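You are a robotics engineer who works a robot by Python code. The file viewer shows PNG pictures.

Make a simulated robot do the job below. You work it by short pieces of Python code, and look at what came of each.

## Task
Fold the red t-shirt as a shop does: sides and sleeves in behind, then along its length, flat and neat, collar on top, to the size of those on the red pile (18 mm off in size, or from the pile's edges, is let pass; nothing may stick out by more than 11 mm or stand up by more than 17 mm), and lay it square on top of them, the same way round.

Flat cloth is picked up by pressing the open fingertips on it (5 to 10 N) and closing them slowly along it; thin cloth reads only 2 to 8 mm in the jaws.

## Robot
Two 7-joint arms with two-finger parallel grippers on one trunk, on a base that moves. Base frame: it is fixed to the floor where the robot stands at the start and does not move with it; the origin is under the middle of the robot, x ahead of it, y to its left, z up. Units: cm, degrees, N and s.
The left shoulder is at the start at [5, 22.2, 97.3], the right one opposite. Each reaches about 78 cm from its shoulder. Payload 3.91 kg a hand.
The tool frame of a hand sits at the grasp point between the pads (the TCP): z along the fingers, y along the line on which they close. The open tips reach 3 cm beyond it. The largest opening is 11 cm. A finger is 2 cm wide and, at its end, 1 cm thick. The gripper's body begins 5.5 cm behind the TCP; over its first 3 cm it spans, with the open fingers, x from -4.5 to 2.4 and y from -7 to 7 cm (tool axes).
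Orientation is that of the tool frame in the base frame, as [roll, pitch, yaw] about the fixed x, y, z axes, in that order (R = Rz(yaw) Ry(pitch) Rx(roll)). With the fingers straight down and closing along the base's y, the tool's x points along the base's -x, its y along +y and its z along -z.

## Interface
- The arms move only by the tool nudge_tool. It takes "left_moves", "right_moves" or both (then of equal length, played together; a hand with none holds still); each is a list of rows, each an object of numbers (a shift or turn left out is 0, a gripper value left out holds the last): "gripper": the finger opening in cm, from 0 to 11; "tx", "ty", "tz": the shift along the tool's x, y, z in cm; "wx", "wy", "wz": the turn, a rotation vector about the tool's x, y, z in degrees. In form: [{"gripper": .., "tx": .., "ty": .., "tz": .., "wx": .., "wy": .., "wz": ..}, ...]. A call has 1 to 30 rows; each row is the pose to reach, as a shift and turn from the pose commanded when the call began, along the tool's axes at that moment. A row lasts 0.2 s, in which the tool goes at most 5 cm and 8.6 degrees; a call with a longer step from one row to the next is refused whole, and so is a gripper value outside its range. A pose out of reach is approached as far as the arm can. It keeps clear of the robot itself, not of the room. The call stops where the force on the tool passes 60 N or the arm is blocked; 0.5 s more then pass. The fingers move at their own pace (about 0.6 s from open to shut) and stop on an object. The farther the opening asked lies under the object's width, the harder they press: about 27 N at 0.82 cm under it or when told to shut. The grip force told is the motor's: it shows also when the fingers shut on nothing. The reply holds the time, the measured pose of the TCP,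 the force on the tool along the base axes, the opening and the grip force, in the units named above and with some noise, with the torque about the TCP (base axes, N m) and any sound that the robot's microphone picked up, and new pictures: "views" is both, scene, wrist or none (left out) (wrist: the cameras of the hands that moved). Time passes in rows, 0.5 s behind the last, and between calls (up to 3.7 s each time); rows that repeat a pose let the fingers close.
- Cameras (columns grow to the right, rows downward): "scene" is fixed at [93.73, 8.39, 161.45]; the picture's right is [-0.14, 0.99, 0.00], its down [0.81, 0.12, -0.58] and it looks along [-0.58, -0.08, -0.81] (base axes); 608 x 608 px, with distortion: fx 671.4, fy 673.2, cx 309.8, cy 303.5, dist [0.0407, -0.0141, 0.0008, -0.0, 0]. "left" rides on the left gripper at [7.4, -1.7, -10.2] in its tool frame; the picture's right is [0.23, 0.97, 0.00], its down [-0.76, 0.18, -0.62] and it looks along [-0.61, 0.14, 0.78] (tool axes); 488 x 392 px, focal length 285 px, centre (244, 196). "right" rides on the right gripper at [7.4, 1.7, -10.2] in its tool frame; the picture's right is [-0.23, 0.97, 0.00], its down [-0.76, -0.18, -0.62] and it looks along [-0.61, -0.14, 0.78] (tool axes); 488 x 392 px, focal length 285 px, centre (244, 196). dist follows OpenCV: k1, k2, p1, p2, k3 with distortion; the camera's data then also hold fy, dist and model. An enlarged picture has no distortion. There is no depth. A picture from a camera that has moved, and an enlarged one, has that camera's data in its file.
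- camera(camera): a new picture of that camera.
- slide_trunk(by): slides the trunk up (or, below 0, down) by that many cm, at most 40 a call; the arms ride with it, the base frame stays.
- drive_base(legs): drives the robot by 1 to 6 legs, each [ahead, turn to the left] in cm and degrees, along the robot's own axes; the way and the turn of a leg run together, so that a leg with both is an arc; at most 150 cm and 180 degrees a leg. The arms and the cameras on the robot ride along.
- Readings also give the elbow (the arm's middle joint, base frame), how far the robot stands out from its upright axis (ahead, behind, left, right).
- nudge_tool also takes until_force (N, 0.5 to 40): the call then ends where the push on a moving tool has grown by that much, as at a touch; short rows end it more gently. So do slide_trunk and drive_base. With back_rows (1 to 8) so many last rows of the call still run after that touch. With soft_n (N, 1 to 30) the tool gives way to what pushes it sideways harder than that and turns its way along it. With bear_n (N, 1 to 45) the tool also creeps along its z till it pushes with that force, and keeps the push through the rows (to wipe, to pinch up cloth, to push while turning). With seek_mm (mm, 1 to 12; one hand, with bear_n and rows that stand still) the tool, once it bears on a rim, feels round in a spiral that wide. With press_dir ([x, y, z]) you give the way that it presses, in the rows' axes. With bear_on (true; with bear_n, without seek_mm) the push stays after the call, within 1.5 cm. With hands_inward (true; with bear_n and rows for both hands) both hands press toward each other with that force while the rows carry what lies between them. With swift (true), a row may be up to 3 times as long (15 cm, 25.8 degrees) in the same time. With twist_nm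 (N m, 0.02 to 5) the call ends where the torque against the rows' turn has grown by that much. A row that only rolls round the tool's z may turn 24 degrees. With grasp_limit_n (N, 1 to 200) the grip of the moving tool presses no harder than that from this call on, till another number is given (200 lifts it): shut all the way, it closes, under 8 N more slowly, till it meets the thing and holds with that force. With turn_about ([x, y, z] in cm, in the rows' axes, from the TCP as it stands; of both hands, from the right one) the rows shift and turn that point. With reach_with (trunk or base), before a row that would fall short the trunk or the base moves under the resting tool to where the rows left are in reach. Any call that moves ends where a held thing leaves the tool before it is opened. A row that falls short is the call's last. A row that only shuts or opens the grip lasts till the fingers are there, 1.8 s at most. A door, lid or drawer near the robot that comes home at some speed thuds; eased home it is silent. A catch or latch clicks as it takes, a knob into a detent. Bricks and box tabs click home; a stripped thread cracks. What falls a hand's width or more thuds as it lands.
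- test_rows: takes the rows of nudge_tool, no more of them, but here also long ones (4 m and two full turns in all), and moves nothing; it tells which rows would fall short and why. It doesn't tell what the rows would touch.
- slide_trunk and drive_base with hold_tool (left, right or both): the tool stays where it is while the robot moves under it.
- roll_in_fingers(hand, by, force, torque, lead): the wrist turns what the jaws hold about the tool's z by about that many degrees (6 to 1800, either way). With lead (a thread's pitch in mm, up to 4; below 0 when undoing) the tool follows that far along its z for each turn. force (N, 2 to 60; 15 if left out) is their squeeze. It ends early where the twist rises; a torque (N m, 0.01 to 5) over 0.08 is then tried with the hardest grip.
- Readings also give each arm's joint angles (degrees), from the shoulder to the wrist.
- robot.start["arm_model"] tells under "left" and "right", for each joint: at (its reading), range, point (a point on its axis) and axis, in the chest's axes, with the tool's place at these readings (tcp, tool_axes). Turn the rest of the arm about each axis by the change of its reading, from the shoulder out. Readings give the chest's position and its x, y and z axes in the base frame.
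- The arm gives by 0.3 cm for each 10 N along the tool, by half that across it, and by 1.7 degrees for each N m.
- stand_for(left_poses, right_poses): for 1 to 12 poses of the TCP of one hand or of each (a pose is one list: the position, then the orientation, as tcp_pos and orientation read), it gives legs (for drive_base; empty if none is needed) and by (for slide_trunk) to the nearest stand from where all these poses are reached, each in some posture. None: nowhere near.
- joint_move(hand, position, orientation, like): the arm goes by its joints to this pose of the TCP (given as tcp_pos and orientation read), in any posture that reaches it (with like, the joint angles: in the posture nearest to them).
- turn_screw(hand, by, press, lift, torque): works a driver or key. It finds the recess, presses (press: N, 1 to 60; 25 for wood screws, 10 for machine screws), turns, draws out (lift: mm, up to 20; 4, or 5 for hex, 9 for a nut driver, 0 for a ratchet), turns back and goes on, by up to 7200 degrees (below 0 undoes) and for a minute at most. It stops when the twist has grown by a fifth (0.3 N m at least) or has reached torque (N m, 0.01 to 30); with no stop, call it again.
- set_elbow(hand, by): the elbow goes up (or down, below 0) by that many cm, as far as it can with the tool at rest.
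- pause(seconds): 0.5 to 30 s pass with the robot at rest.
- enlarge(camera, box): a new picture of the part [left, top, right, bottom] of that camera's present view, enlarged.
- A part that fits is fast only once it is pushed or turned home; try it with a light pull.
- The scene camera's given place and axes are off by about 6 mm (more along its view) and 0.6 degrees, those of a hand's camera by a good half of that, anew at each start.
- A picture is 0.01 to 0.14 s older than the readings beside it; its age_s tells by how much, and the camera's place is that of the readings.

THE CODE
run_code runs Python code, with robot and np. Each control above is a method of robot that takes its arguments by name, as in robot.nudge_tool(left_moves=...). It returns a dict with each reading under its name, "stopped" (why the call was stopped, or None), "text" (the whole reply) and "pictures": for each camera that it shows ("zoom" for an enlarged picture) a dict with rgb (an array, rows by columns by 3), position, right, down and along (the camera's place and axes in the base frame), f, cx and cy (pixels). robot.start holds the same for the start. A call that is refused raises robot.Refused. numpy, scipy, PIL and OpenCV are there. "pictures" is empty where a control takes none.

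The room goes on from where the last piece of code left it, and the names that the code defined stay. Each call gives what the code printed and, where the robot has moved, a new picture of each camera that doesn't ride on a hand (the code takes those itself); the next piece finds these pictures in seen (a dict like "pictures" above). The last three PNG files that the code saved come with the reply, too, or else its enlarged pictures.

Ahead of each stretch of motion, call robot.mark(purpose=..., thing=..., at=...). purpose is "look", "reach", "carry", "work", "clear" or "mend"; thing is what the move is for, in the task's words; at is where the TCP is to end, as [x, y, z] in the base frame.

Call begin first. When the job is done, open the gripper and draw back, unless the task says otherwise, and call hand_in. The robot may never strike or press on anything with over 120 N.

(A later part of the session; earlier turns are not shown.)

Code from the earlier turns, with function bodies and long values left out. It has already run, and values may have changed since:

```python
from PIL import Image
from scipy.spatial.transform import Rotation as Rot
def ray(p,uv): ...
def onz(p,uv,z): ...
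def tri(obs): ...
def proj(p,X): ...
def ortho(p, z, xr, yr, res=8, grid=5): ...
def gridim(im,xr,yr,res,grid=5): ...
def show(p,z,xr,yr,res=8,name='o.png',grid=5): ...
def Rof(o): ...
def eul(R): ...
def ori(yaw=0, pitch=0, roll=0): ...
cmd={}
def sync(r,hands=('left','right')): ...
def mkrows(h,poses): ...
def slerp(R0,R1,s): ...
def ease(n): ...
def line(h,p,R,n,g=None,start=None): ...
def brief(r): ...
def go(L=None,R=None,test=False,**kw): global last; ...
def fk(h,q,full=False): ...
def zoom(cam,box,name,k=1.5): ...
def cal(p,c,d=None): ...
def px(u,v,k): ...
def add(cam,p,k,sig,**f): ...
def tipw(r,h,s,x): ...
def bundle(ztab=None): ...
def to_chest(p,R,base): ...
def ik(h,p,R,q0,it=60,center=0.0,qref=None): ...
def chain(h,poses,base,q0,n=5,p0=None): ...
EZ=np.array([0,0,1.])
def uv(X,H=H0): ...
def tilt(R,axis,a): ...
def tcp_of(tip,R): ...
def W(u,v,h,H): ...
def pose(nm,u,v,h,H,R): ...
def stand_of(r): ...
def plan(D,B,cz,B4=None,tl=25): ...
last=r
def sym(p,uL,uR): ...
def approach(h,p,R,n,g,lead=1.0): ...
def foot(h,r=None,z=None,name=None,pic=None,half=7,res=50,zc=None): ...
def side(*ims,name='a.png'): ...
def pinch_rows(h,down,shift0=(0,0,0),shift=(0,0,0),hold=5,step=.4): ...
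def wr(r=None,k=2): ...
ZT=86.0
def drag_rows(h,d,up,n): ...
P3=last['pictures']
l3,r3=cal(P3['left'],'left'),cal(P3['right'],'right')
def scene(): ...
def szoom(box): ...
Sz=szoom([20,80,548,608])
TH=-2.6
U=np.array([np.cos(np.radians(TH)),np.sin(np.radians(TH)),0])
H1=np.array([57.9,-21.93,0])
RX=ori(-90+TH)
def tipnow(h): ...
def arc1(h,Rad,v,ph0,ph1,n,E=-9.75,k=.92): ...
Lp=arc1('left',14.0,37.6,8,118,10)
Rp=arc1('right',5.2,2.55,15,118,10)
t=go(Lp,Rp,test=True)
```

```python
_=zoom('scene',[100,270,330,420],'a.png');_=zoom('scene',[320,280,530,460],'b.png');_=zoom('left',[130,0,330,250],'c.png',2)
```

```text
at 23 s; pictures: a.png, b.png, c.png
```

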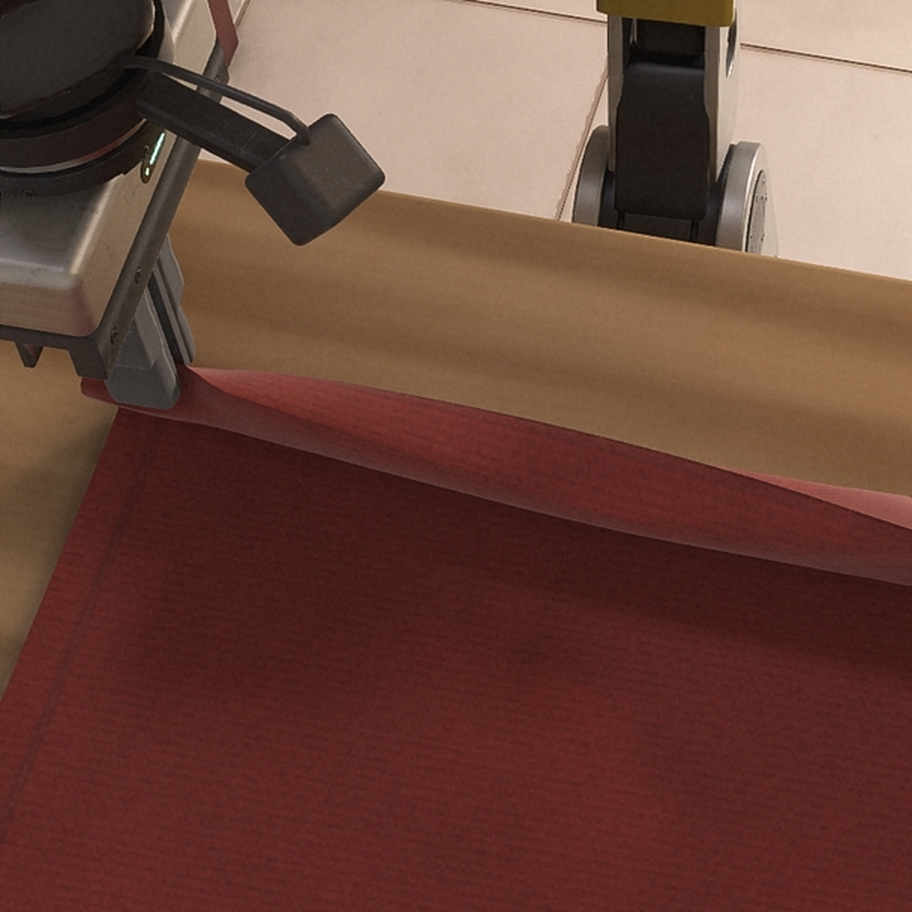

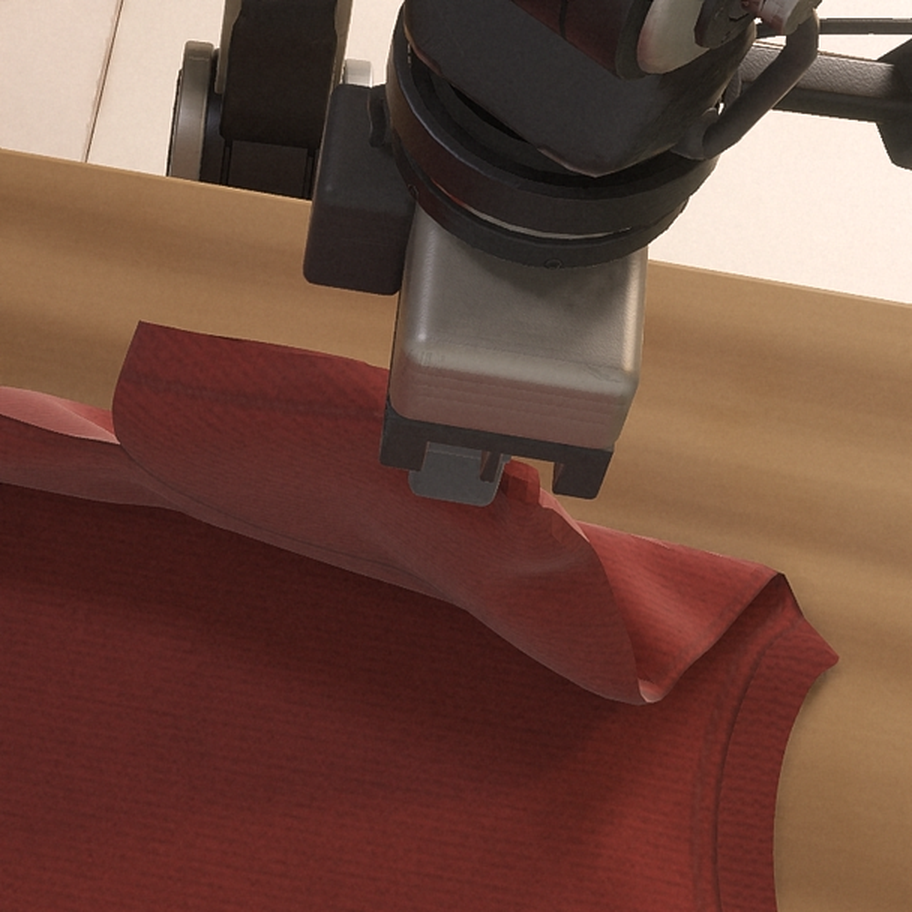

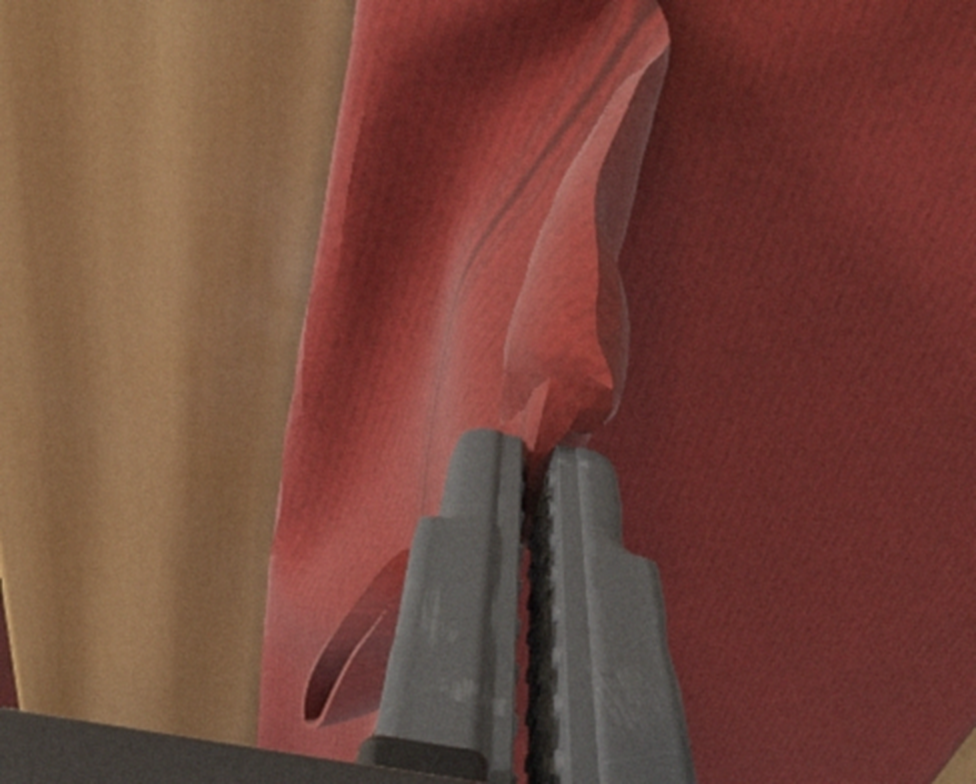

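```python
robot.mark(purpose='work',thing='red t-shirt (step up to finish the near fold)',at=[float(x) for x in cmd['left'][0]])
r=robot.drive_base(legs=[[3,-25],[19.5,0],[3,19]],hold_tool='both');last=r;brief(r);print(r['text'][-600:]);sync(r)
```

```text
t 35.0 stopped None
left [56.39, 15.83, 101.12] [179.9, 0.1, 87.4] F [-1.0, 2.6, -1.7] gap 0.41 gf 7.0 J [120.8, 78.6, -120.8, 135.1, 93.7, -85.4, -31.9] el [40.5, 39.9, 122.2]
right [50.63, -18.97, 94.01] [-179.8, -0.2, 87.8] F [-0.7, 2.7, -0.4] gap 0.36 gf 26.6 J [108.8, 20.8, -121.6, 129.4, -91.1, 59.8, 10.2] el [52.3, -44.0, 127.4]
base [23.17, -9.63, -5.7] chest [23.37, -9.67, 119.24] [-43.4, 4.8] out [38.0, 29.0, 58.0, 38.0]
35.1, 93.7, -85.4, -31.9]
left_elbow: [40.5, 39.9, 122.2]
right_tcp_pos: [50.63, -18.97, 94.01]
right_orientation: [-179.8, -0.2, 87.8]
right_ft_force: [-0.7, 2.7, -0.4]
right_wrist_torque: [-0.24, -0.09, -0.11]
right_finger_gap: 0.36
right_gripper_force: 26.6
right_joint angles: [108.8, 20.8, -121.6, 129.4, -91.1, 59.8, 10.2]
right_elbow: [52.3, -44.0, 127.4]
trunk travel left (down, up): [-43.4, 4.8]
robot x, y, heading: [23.17, -9.63, -5.7]
stands out: [38.0, 29.0, 58.0, 38.0]
chest position: [23.37, -9.67, 119.24]
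chest axes: [[0.9948, -0.1018, 0.0], [0.1018, 0.9948, 0.0], [0.0, 0.0, 1.0]]
at 35 s; pictures: scene
```

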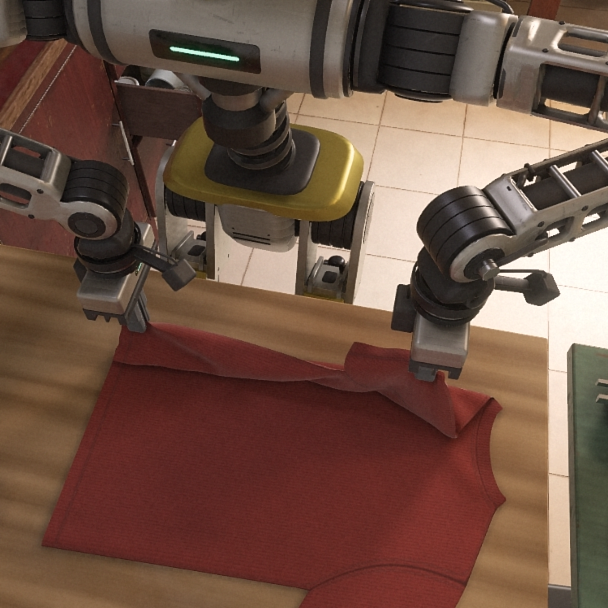

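```python
Sz=szoom([20,80,548,608]);show(Sz,86.3,(38,84),(-30,34),16,'a.png',2)
_=zoom('scene',[90,280,330,420],'b.png')
pl=robot.camera(camera='left')['pictures']['left'];pr=robot.camera(camera='right')['pictures']['right']
side(Image.fromarray(pl['rgb'][:290]).resize((732,435),Image.LANCZOS),Image.fromarray(pr['rgb'][:290]).resize((732,435),Image.LANCZOS),name='c.png')
```

```text
at 35 s; pictures: a.png, b.png, c.png
```

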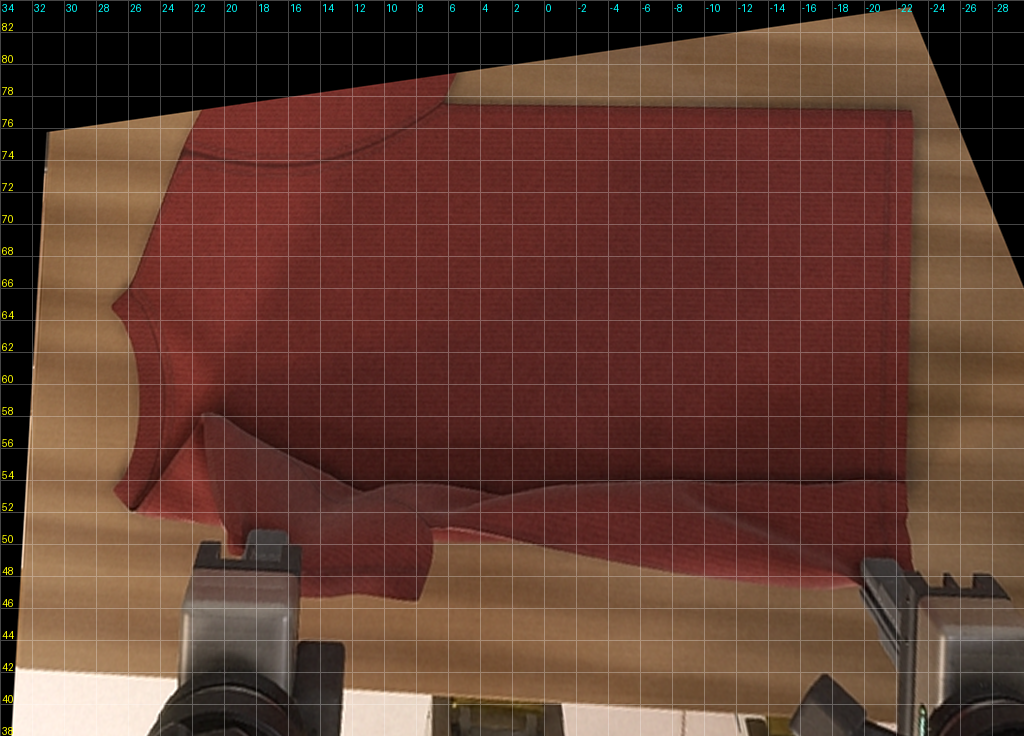

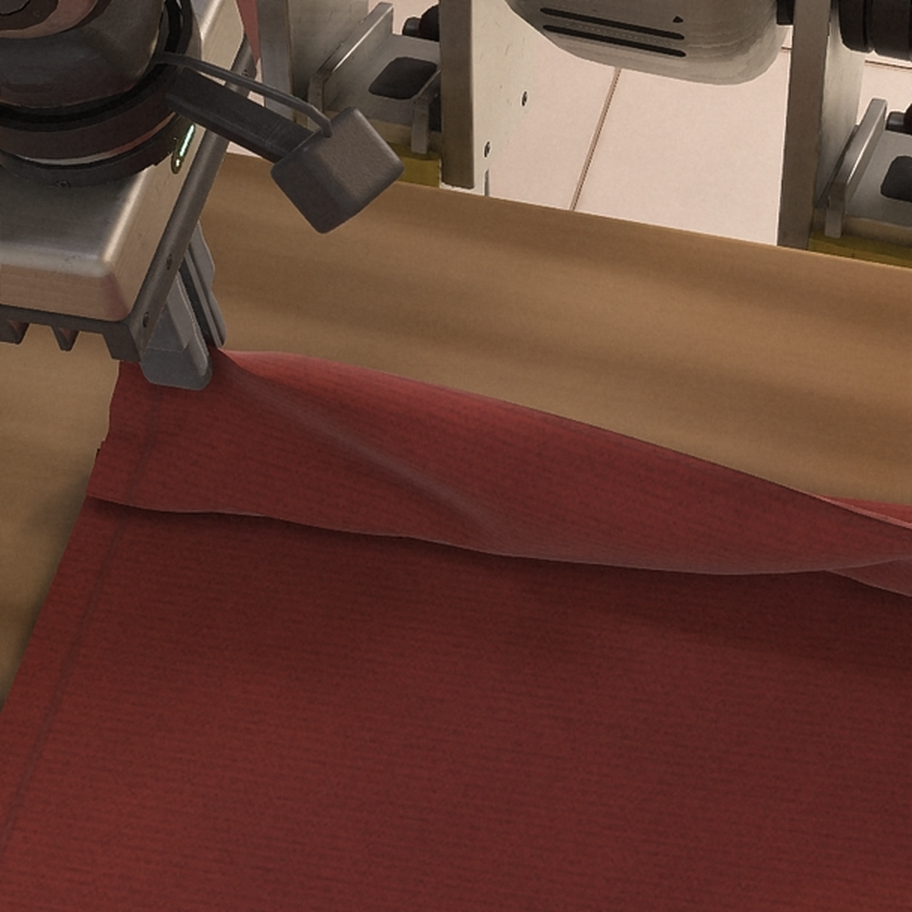

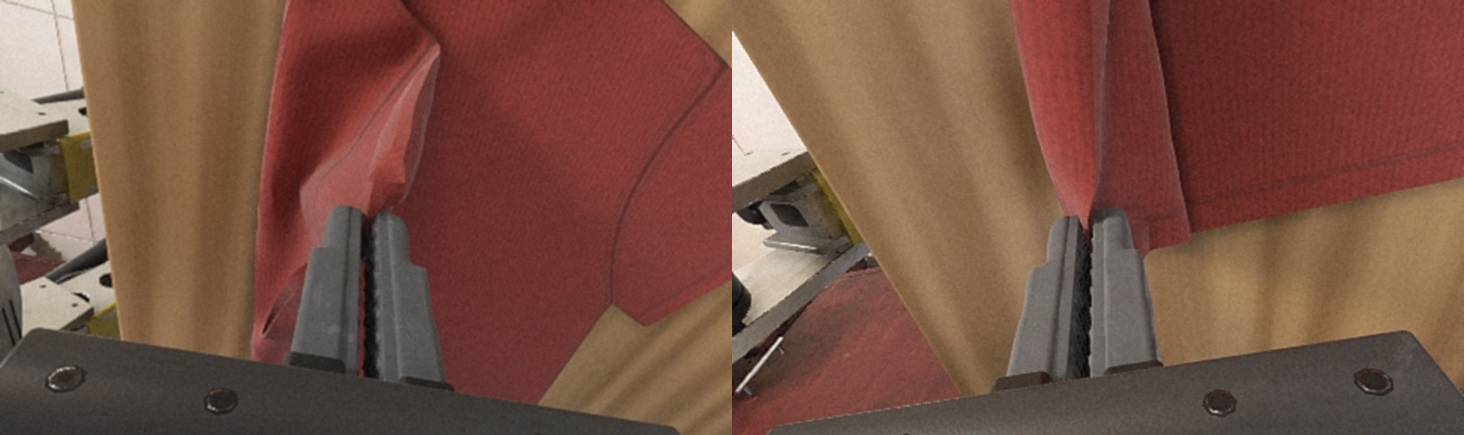

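```python
l=cal(pl,'left');rr=cal(pr,'right')
TH=-.2;U=np.array([np.cos(np.radians(TH)),np.sin(np.radians(TH)),0]);V=np.array([-U[1],U[0],0]);H1=np.array([77.1-18.3,-22.9,0])
for n,q in dict(hemF=(77.1,-23),armF=(77.5,6.4),shF=(74.7,22.7),neckF=(64.8,27.1),neckN=(53.3,26.9),foldsh=(52,25.8),flop=(58.2,21.3)).items(): print(n,uv(np.array([*q,0]),H1).round(1))
print('fold',[uv(onz(l,px(*q,1.5),86.7),H1).round(1) for q in((285,0),(268,100),(258,200),(254,290),(251,355))])
print('flop',tri([(l,px(439,46,1.5)),(Sz,proj(Sz,[58.2,21.3,86.3])[0])]))
print('hem Z',[uv(onz(rr,px(q[0]-732,q[1],1.5),86.7),H1).round(1) for q in((1191,240),(1146,258),(1148,0))])
for h in('left','right'): print(uv(tipnow(h),H1),tipnow(h)[2]-ZT)
```

```text
hemF [18.3 -0. ]
armF [18.6 29.4]
shF [15.7 45.7]
neckF [ 5.8 50. ]
neckN [-5.7 49.8]
foldsh [-7.  48.7]
flop [-0.8 44.2]
fold [array([-7.4, 44. ]), array([-8. , 39.3]), array([-8.4, 33.2]), array([-8.5, 25.9]), array([-8.6, 18.8])]
flop (array([59.11, 20.87, 88.3 ]), [0.11, 0.11])
hem Z [array([-4.6,  0.1]), array([-6.8, -0.4]), array([-4.7,  9.8])]
[-2.54016611 38.71590093] 12.120009138513325
[-8.1937686   3.91228841] 5.010036553941916
at 35 s; pictures: none, as the robot has not moved
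```

```python
from scipy.interpolate import CubicSpline,PchipInterpolator
RX=ori(-90+TH)
def spline_rows(h,keys,n,g=None,tt=None,ez=True):
    # keys: list of (tip xyz, Rotation); smooth path from the commanded pose
    tips=np.array([tipnow(h)]+[k[0] for k in keys]);Rs=[cmd[h][1]]+[k[1] for k in keys]
    tt=np.linspace(0,1,len(tips)) if tt is None else np.array([0]+list(tt))
    sp=PchipInterpolator(tt,tips);rv=PchipInterpolator(tt,np.array([(R*Rs[0].inv()).as_rotvec() for R in Rs]))
    out=[]
    for s in (ease(n) if ez else np.arange(1,n+1)/n):
        R=Rot.from_rotvec(rv(s))*Rs[0];out.append((tcp_of(sp(s),R),R,g(s) if callable(g) else g))
    return out
Lp=spline_rows('left',[(W(-9.5,37.8,13.2,H1),RX),(W(-16,37.6,11.4,H1),RX),(W(-20.8,37.6,7.0,H1),RX)],9,0)
Rp=spline_rows('right',[(W(-10,3.1,5.3,H1),RX),(W(-12.4,2.7,4.5,H1),RX),(W(-14,2.55,3.0,H1),RX)],9,0)
t=go(Lp,Rp,test=True)
```

```text
left hand would fall short: row 3, 4, 5, 6, 7, 8, 9 (row 3: joint 4 at its end (1 is at the shoulder); short by 2.0 cm and 1.0 degrees; the last pose is in reach with the trunk moved by -25.0 cm; with reach_with the robot looks for a place from which the rows are in reach)
at 35 s; pictures: scene
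```

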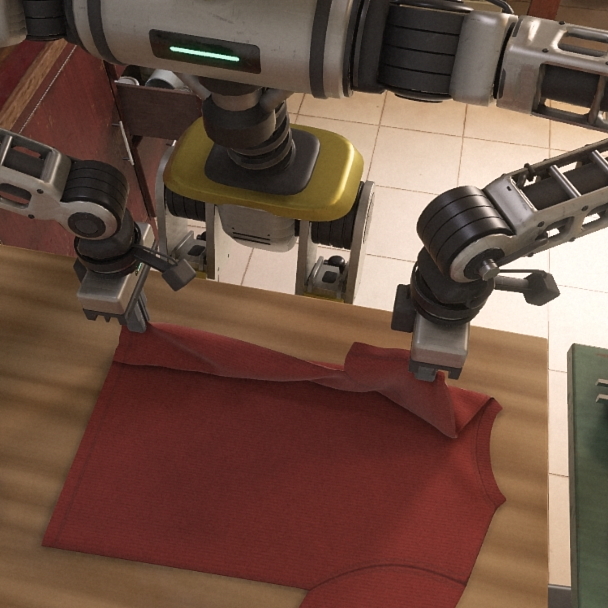

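```python
T=lambda a: tilt(RX,V,a)
Lp=spline_rows('left',[(W(-9.5,37.8,13.0,H1),T(20)),(W(-15.6,37.6,11.2,H1),T(36)),(W(-20.0,37.6,7.0,H1),T(42))],10,0)
Rp=spline_rows('right',[(W(-10,3.1,5.3,H1),T(5)),(W(-12.4,2.7,4.4,H1),T(12)),(W(-13.8,2.55,3.0,H1),T(18))],10,0)
t=go(Lp,Rp,test=True)
if 'every row' in t['text']:
    robot.mark(purpose='mend',thing='red t-shirt (take the Z-fold out of the near side)',at=[float(x) for x in Lp[-1][0]])
    r=go(Lp,Rp,views='wrist');wr()
    Sz=szoom([20,80,548,608]);show(Sz,86.3,(34,84),(-30,34),16,'a.png',2)
```

```text
every row is in reach
t 37.6 stopped None
left [40.88, 14.76, 95.25] [-138.1, 0.0, 89.8] F [1.6, 0.3, -2.6] gap 0.4 gf 5.4 J [99.0, 76.0, -125.0, 137.2, 110.3, -88.8, -27.9] el [42.3, 39.4, 119.4]
right [45.94, -20.3, 91.85] [-162.2, -0.1, 89.9] F [-0.5, -0.6, 0.4] gap 0.34 gf 27.3 J [101.6, 24.2, -122.1, 126.9, -77.8, 61.5, -3.8] el [52.3, -45.7, 123.8]
base [23.17, -9.63, -5.7] chest [23.38, -9.67, 119.19] [-43.4, 4.8] out [38.0, 29.0, 57.0, 40.0]
at 38 s; pictures: scene, left.png, right.png, a.png
```

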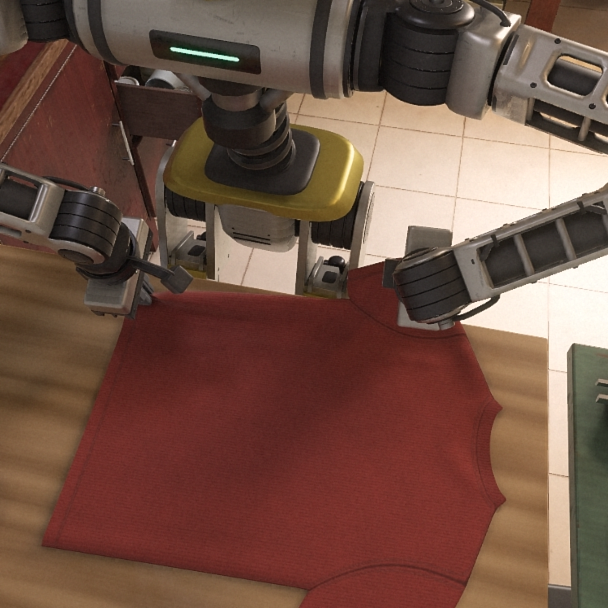

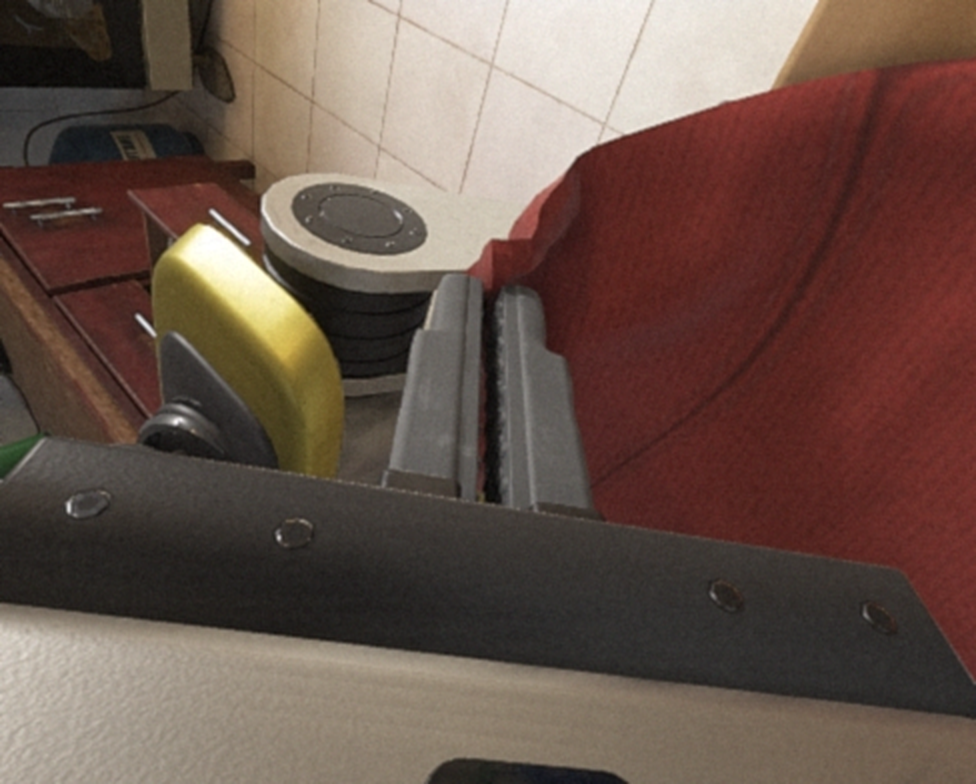

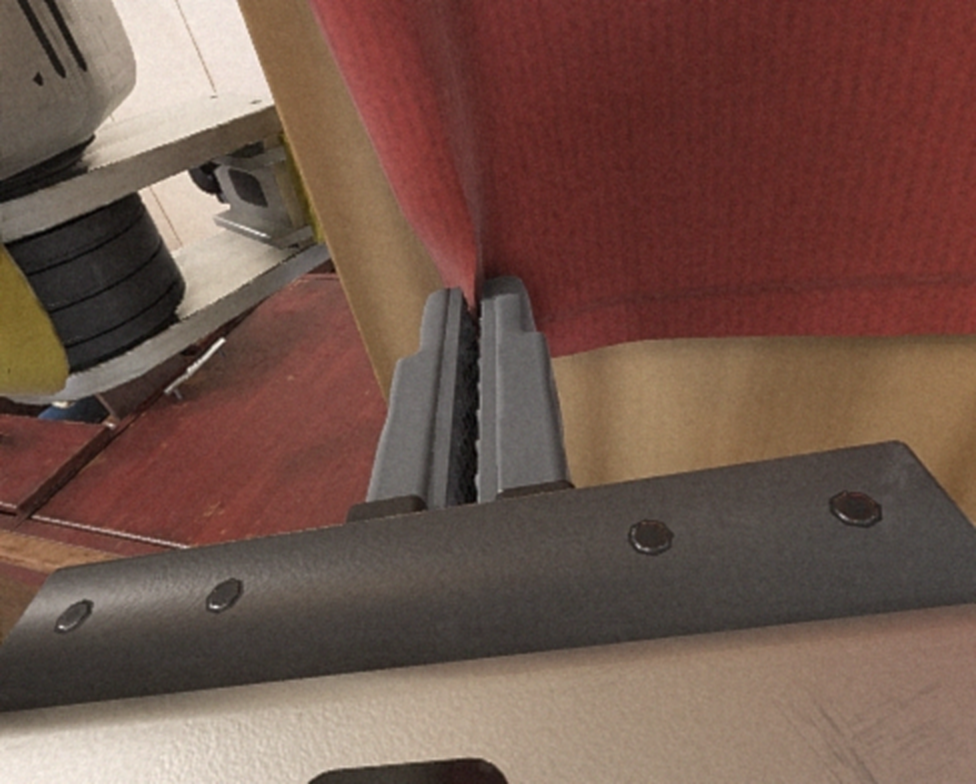

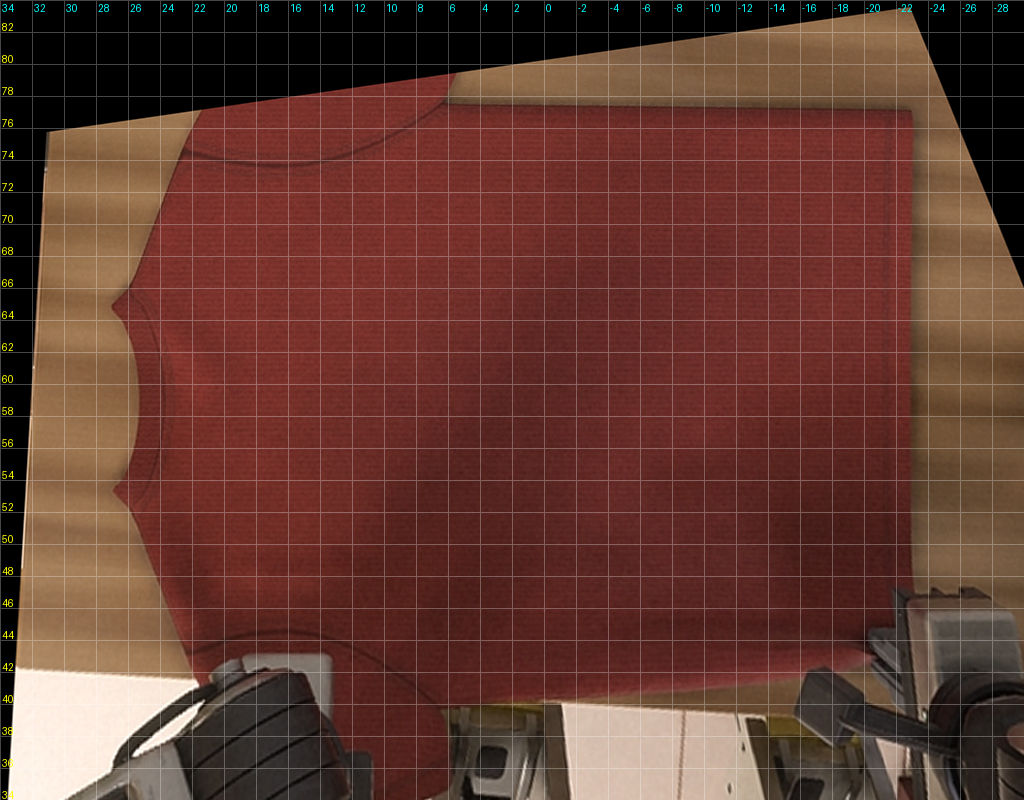

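```python
Lp=spline_rows('left',[(W(-13,37.6,7.6,H1),T(46)),(W(-4.5,37.6,6.2,H1),T(50)),(W(1.0,37.6,4.0,H1),T(52)),(W(3.7,37.6,1.7,H1),T(52))],14,0,tt=[.27,.58,.83,1])
Rp=spline_rows('right',[(W(-12.9,2.55,3.4,H1),T(30)),(W(-10.6,2.55,3.6,H1),T(42)),(W(-7.5,2.55,3.1,H1),T(50)),(W(-5.1,2.55,1.7,H1),T(52))],14,0,tt=[.27,.58,.83,1])
t=go(Lp,Rp,test=True)
if 'every row' in t['text']:
    robot.mark(purpose='work',thing='red t-shirt (fold the near side and sleeve in)',at=[float(x) for x in Lp[-1][0]])
    r=go(Lp,Rp,views='wrist');wr()
    Sz=szoom([20,80,548,608]);show(Sz,86.6,(38,84),(-30,34),16,'a.png',2)
```

```text
every row is in reach
t 41.2 stopped None
left [65.0, 14.75, 89.49] [-128.1, 0.2, 90.0] F [0.4, 0.2, -1.2] gap 0.4 gf 5.3 J [82.2, 35.5, -116.7, 59.8, 124.3, -106.7, -64.3] el [57.0, 25.1, 115.3]
right [56.06, -20.35, 89.55] [-128.1, 0.1, 89.7] F [-3.6, -0.5, 2.9] gap 0.34 gf 27.3 J [82.9, 12.1, -116.7, 71.1, -47.5, 95.9, -44.2] el [54.6, -39.7, 115.1]
base [23.17, -9.63, -5.7] chest [23.37, -9.67, 119.65] [-43.4, 4.8] out [59.0, 29.0, 45.0, 34.0]
at 42 s; pictures: scene, left.png, right.png, a.png
```

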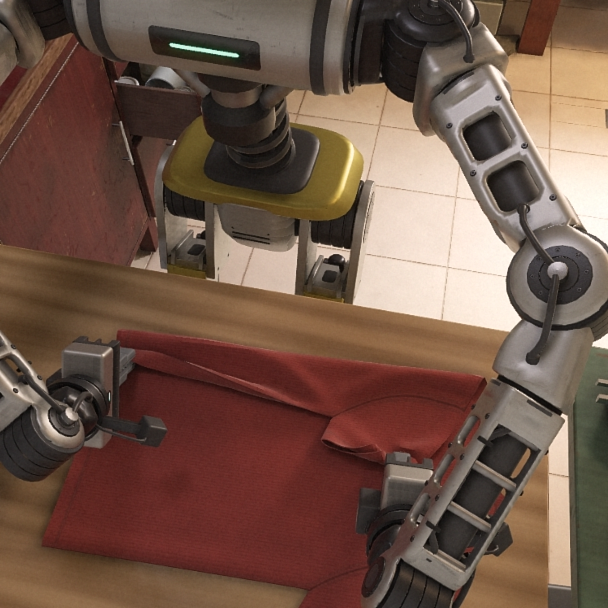

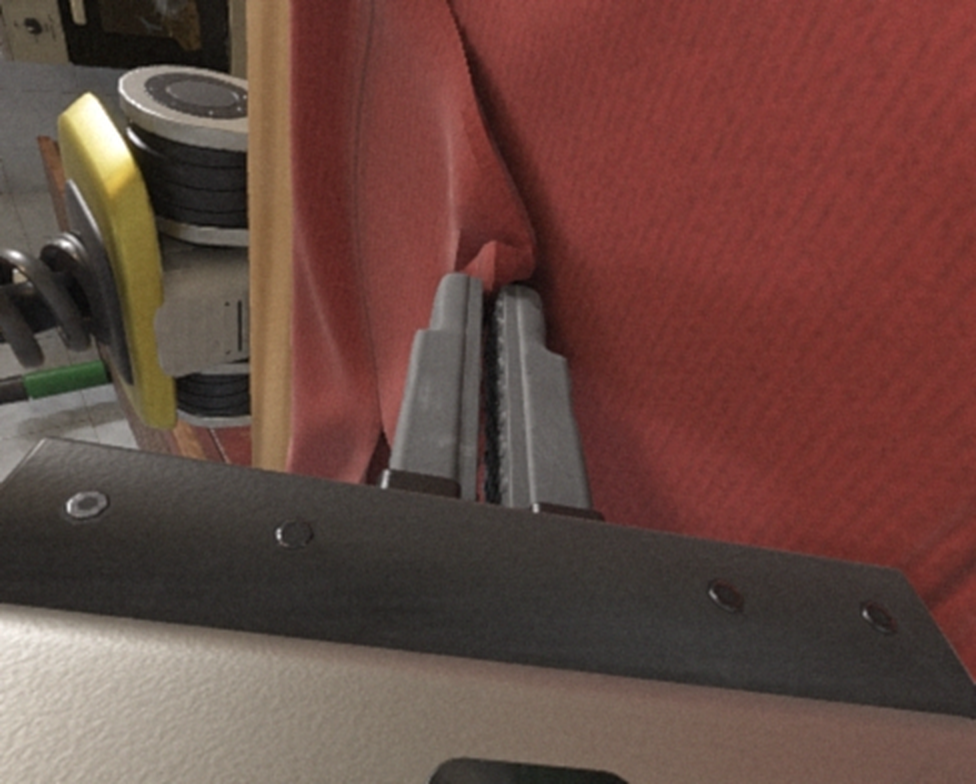

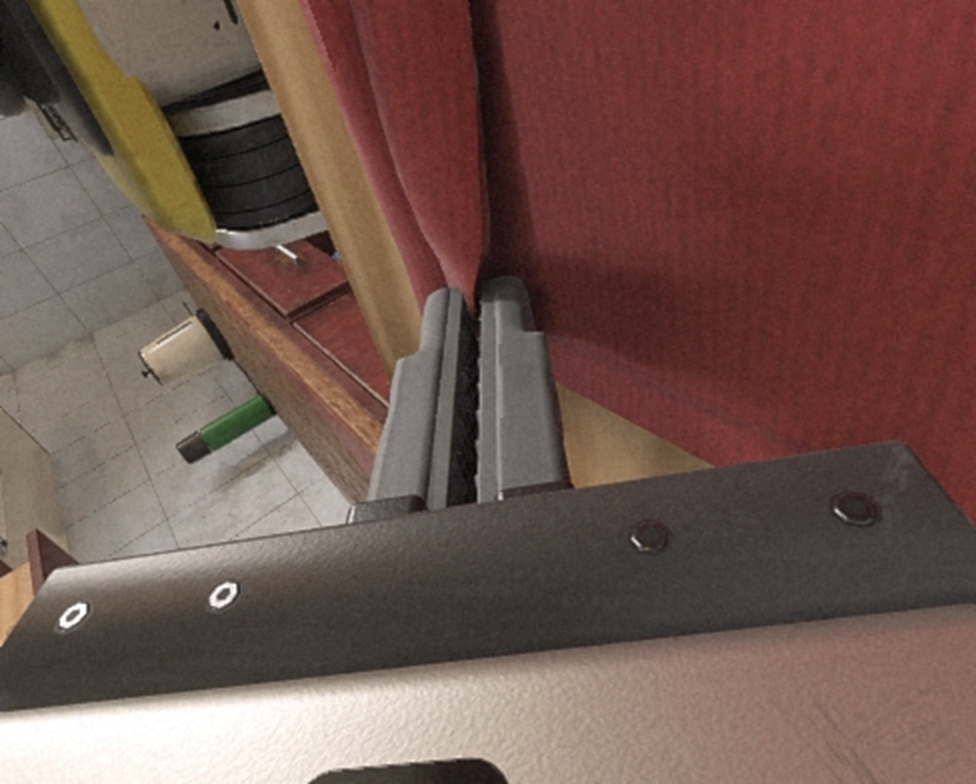

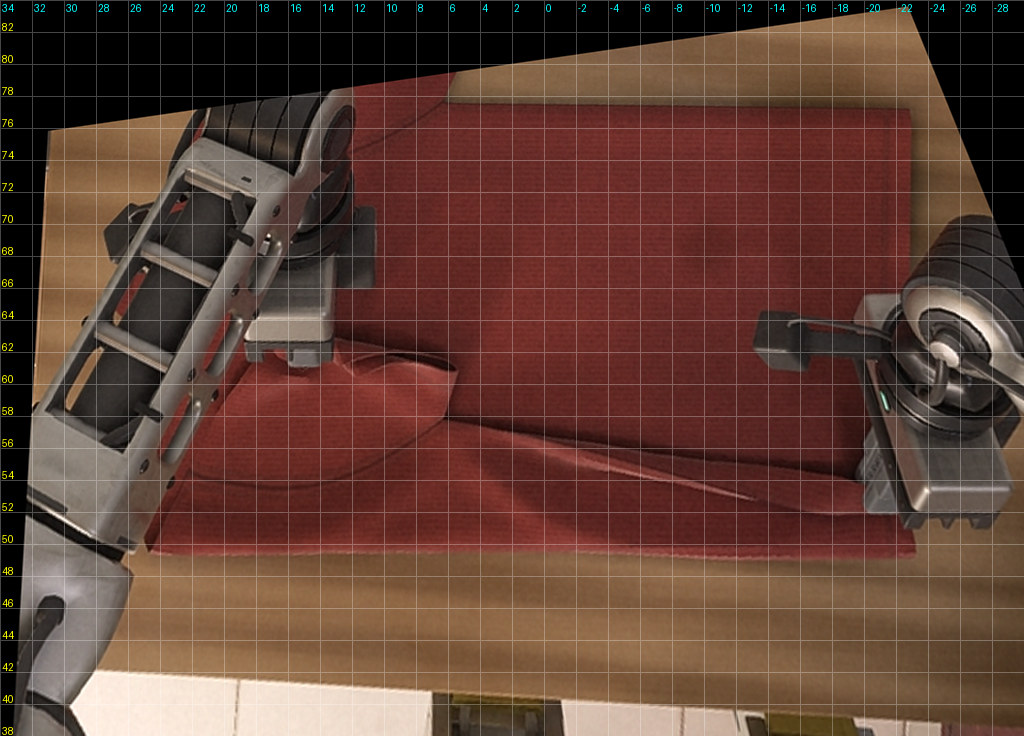

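```python
def open_rows(h,g1,d,n=3,extra=(0,0,0)):
    p,R=cmd[h];g0=last[h+'_finger_gap'];out=[]
    for i in range(1,n+1):
        s=i/n;g=max(1.2,g0+(g1-g0)*s);out.append((p+np.array(d)*(g-g0)/2+np.array(extra)*s,R,g))
    return out
d=-np.cos(np.radians(52))*U+np.sin(np.radians(52))*EZ
robot.mark(purpose='clear',thing='red t-shirt (let go of the near side)',at=[float(x) for x in cmd['left'][0]+1.6*d])
r=go(open_rows('left',3.6,d,4),open_rows('right',3.6,d,4),views='wrist');wr()
Sz=szoom([20,80,548,608]);show(Sz,86.6,(38,84),(-30,34),16,'a.png',2)
```

```text
t 43.7 stopped None
left [63.98, 14.69, 90.83] [-128.2, -0.1, 90.0] F [0.7, 2.2, -2.4] gap 3.58 gf 0.1 J [84.2, 38.5, -116.3, 66.0, 124.4, -106.4, -60.9] el [56.4, 26.5, 116.3]
right [55.11, -20.36, 90.83] [-128.0, 0.2, 89.6] F [0.0, -0.6, -0.4] gap 3.64 gf 0.0 J [84.5, 14.0, -116.2, 75.8, -46.9, 95.1, -41.6] el [54.5, -40.7, 116.0]
base [23.17, -9.63, -5.7] chest [23.37, -9.67, 119.65] [-43.9, 4.4] out [58.0, 29.0, 46.0, 35.0]
at 44 s; pictures: scene, left.png, right.png, a.png
```

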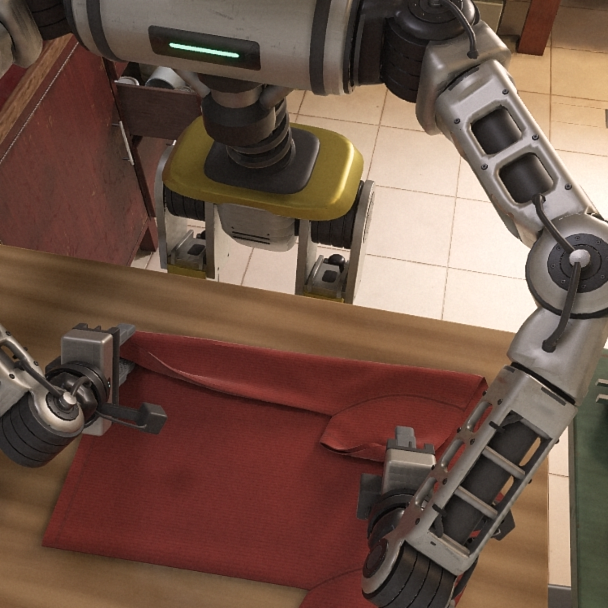

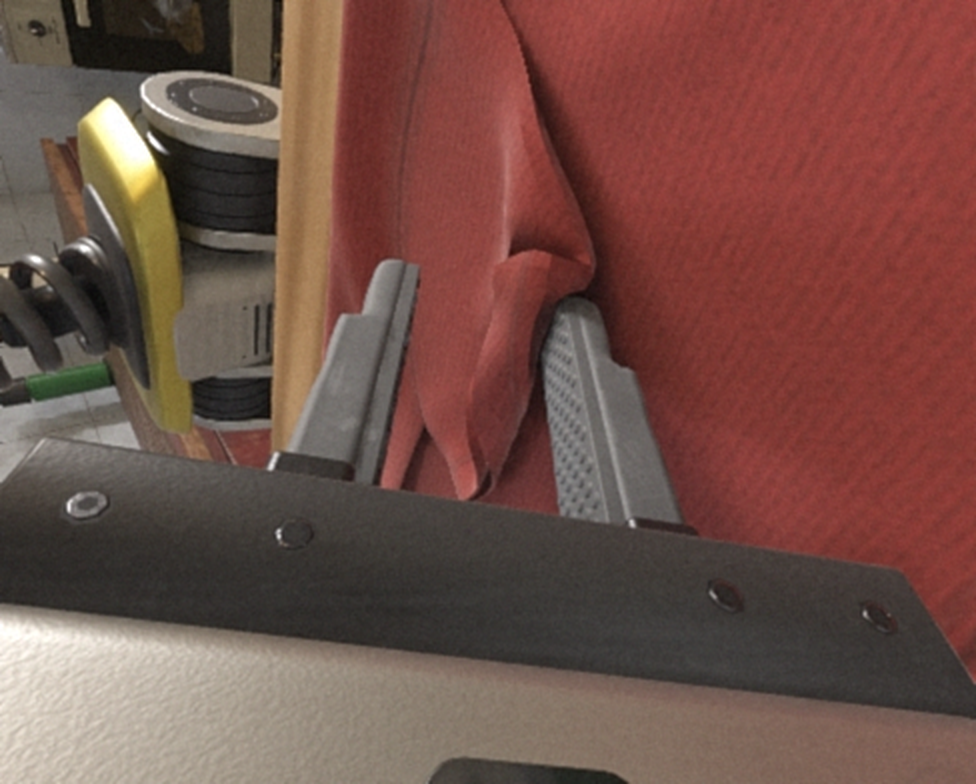

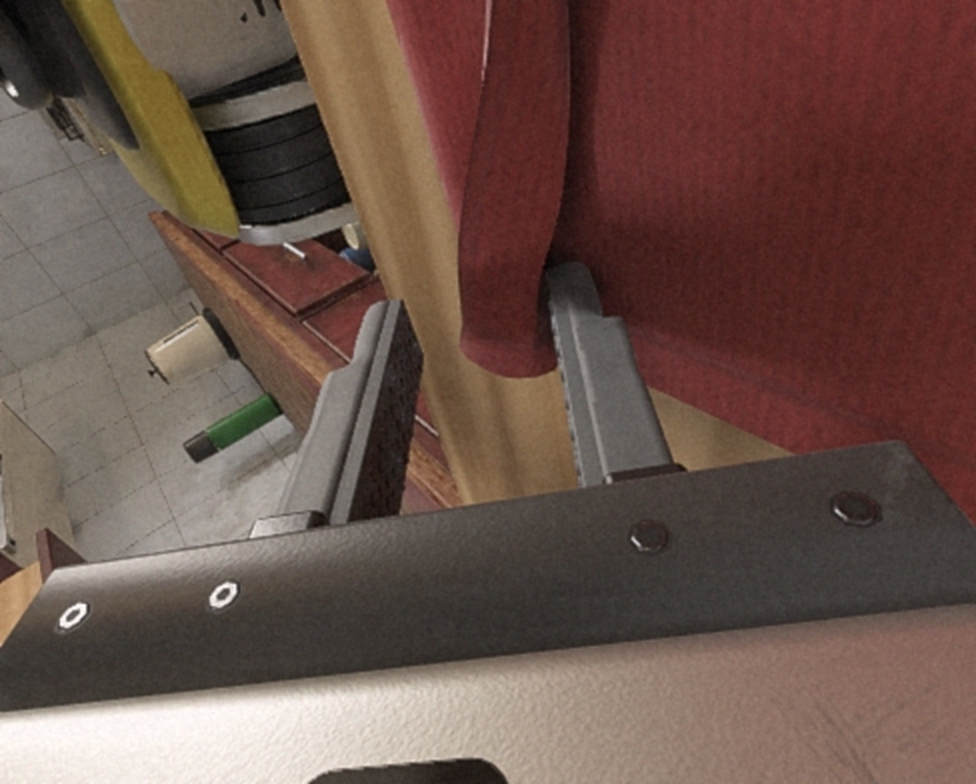

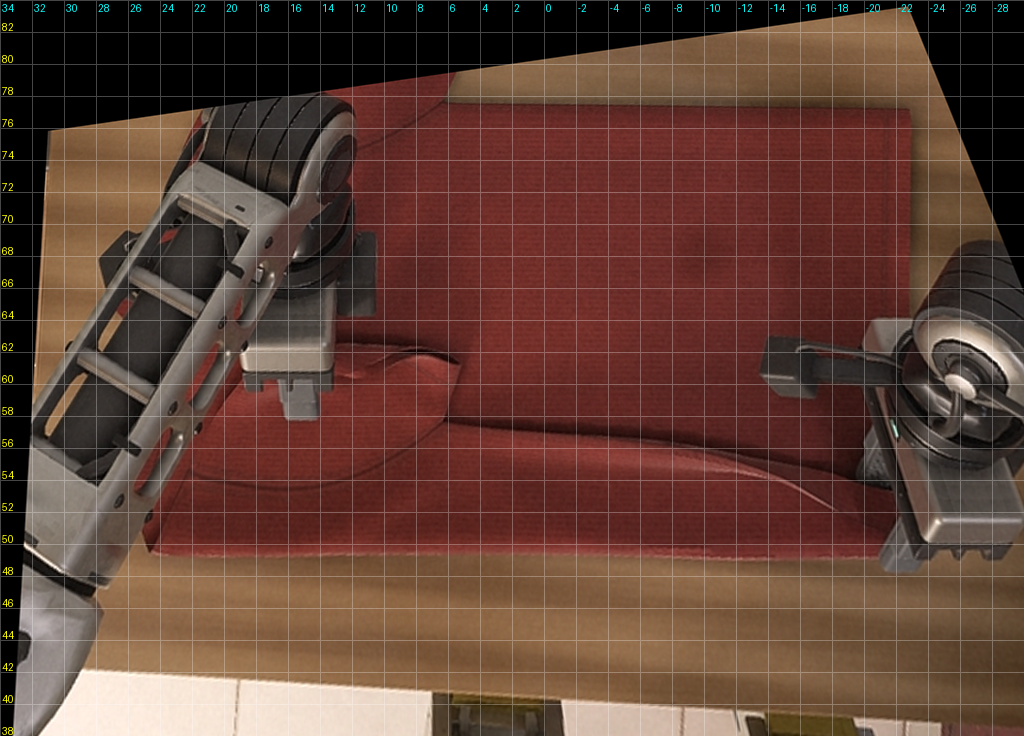

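```python
tt=[.14,.26,.55,.72,.88,1]
Lp=spline_rows('left',[(W(2.3,37.6,2.0,H1),T(24)),(W(2.5,37.6,1.15,H1),T(2)),(W(9.5,37.6,1.05,H1),T(0)),(W(15,37.6,3.2,H1),T(0)),(W(22.5,37.6,3.2,H1),T(0)),(W(25.9,37.6,1.7,H1),T(0))],27,lambda s:3.6 if s<.6 else 3.0,tt=tt,ez=False)
Rp=spline_rows('right',[(W(-6.2,2.3,2.0,H1),T(24)),(W(-5.9,2.2,1.2,H1),T(2)),(W(0.6,2.2,1.1,H1),T(0)),(W(6,2.2,3.2,H1),T(0)),(W(13,2.2,3.2,H1),T(0)),(W(16.4,2.2,1.7,H1),T(0))],27,lambda s:3.6 if s<.6 else 3.0,tt=tt,ez=False)
def steps(h,P):
    ps=[cmd[h]+(0,)]+P
    return max(np.linalg.norm(b[0]-a[0]) for a,b in zip(ps,ps[1:])).round(2),max(np.degrees((a[1].inv()*b[1]).magnitude()) for a,b in zip(ps,ps[1:])).round(2)
print(steps('left',Lp),steps('right',Rp))
t=go(Lp,Rp,test=True)
```

```text
(np.float64(1.92), np.float64(8.57)) (np.float64(1.77), np.float64(8.57))
every row is in reach
at 44 s; pictures: scene
```

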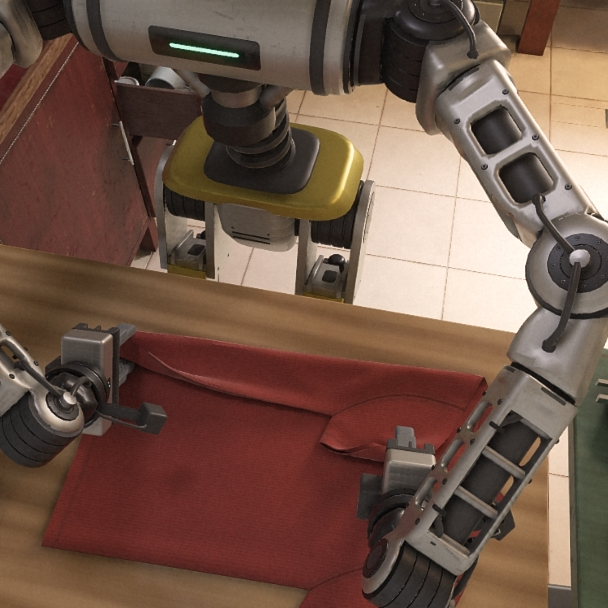

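```python
tt=[.24,.46,.82,1]
Lp=spline_rows('left',[(W(2.3,37.6,2.0,H1),T(24)),(W(2.5,37.6,1.15,H1),T(2)),(W(9.5,37.6,1.05,H1),T(0)),(W(15,37.6,3.5,H1),T(0))],18,3.6,tt=tt,ez=False)
Rp=spline_rows('right',[(W(-6.2,2.3,2.0,H1),T(24)),(W(-5.9,2.2,1.2,H1),T(2)),(W(0.6,2.2,1.1,H1),T(0)),(W(6,2.2,3.5,H1),T(0))],18,3.6,tt=tt,ez=False)
print(steps('left',Lp),steps('right',Rp))
robot.mark(purpose='work',thing='red t-shirt (brush the near sleeve and side flat)',at=[float(x) for x in Lp[-1][0]])
r=go(Lp,Rp,views='wrist');wr()
Sz=szoom([20,80,548,608]);show(Sz,86.6,(38,84),(-30,34),16,'a.png',2)
```

```text
(np.float64(2.14), np.float64(7.14)) (np.float64(2.12), np.float64(7.14))
t 47.9 stopped None
left [73.9, 14.63, 92.54] [179.9, 0.2, 90.0] F [0.1, 3.4, -1.4] gap 3.58 gf 0.1 J [95.6, 51.5, -113.5, 90.3, 93.7, -70.7, -46.7] el [52.7, 31.9, 120.8]
right [64.78, -20.75, 92.51] [-179.8, -0.1, 89.7] F [-2.8, -0.1, 0.0] gap 3.64 gf 0.0 J [101.6, 20.3, -120.3, 98.5, -81.9, 62.8, -22.3] el [53.2, -43.8, 124.4]
base [23.17, -9.63, -5.7] chest [23.36, -9.67, 119.66] [-43.9, 4.4] out [54.0, 29.0, 51.0, 38.0]
at 48 s; pictures: scene, left.png, right.png, a.png
```

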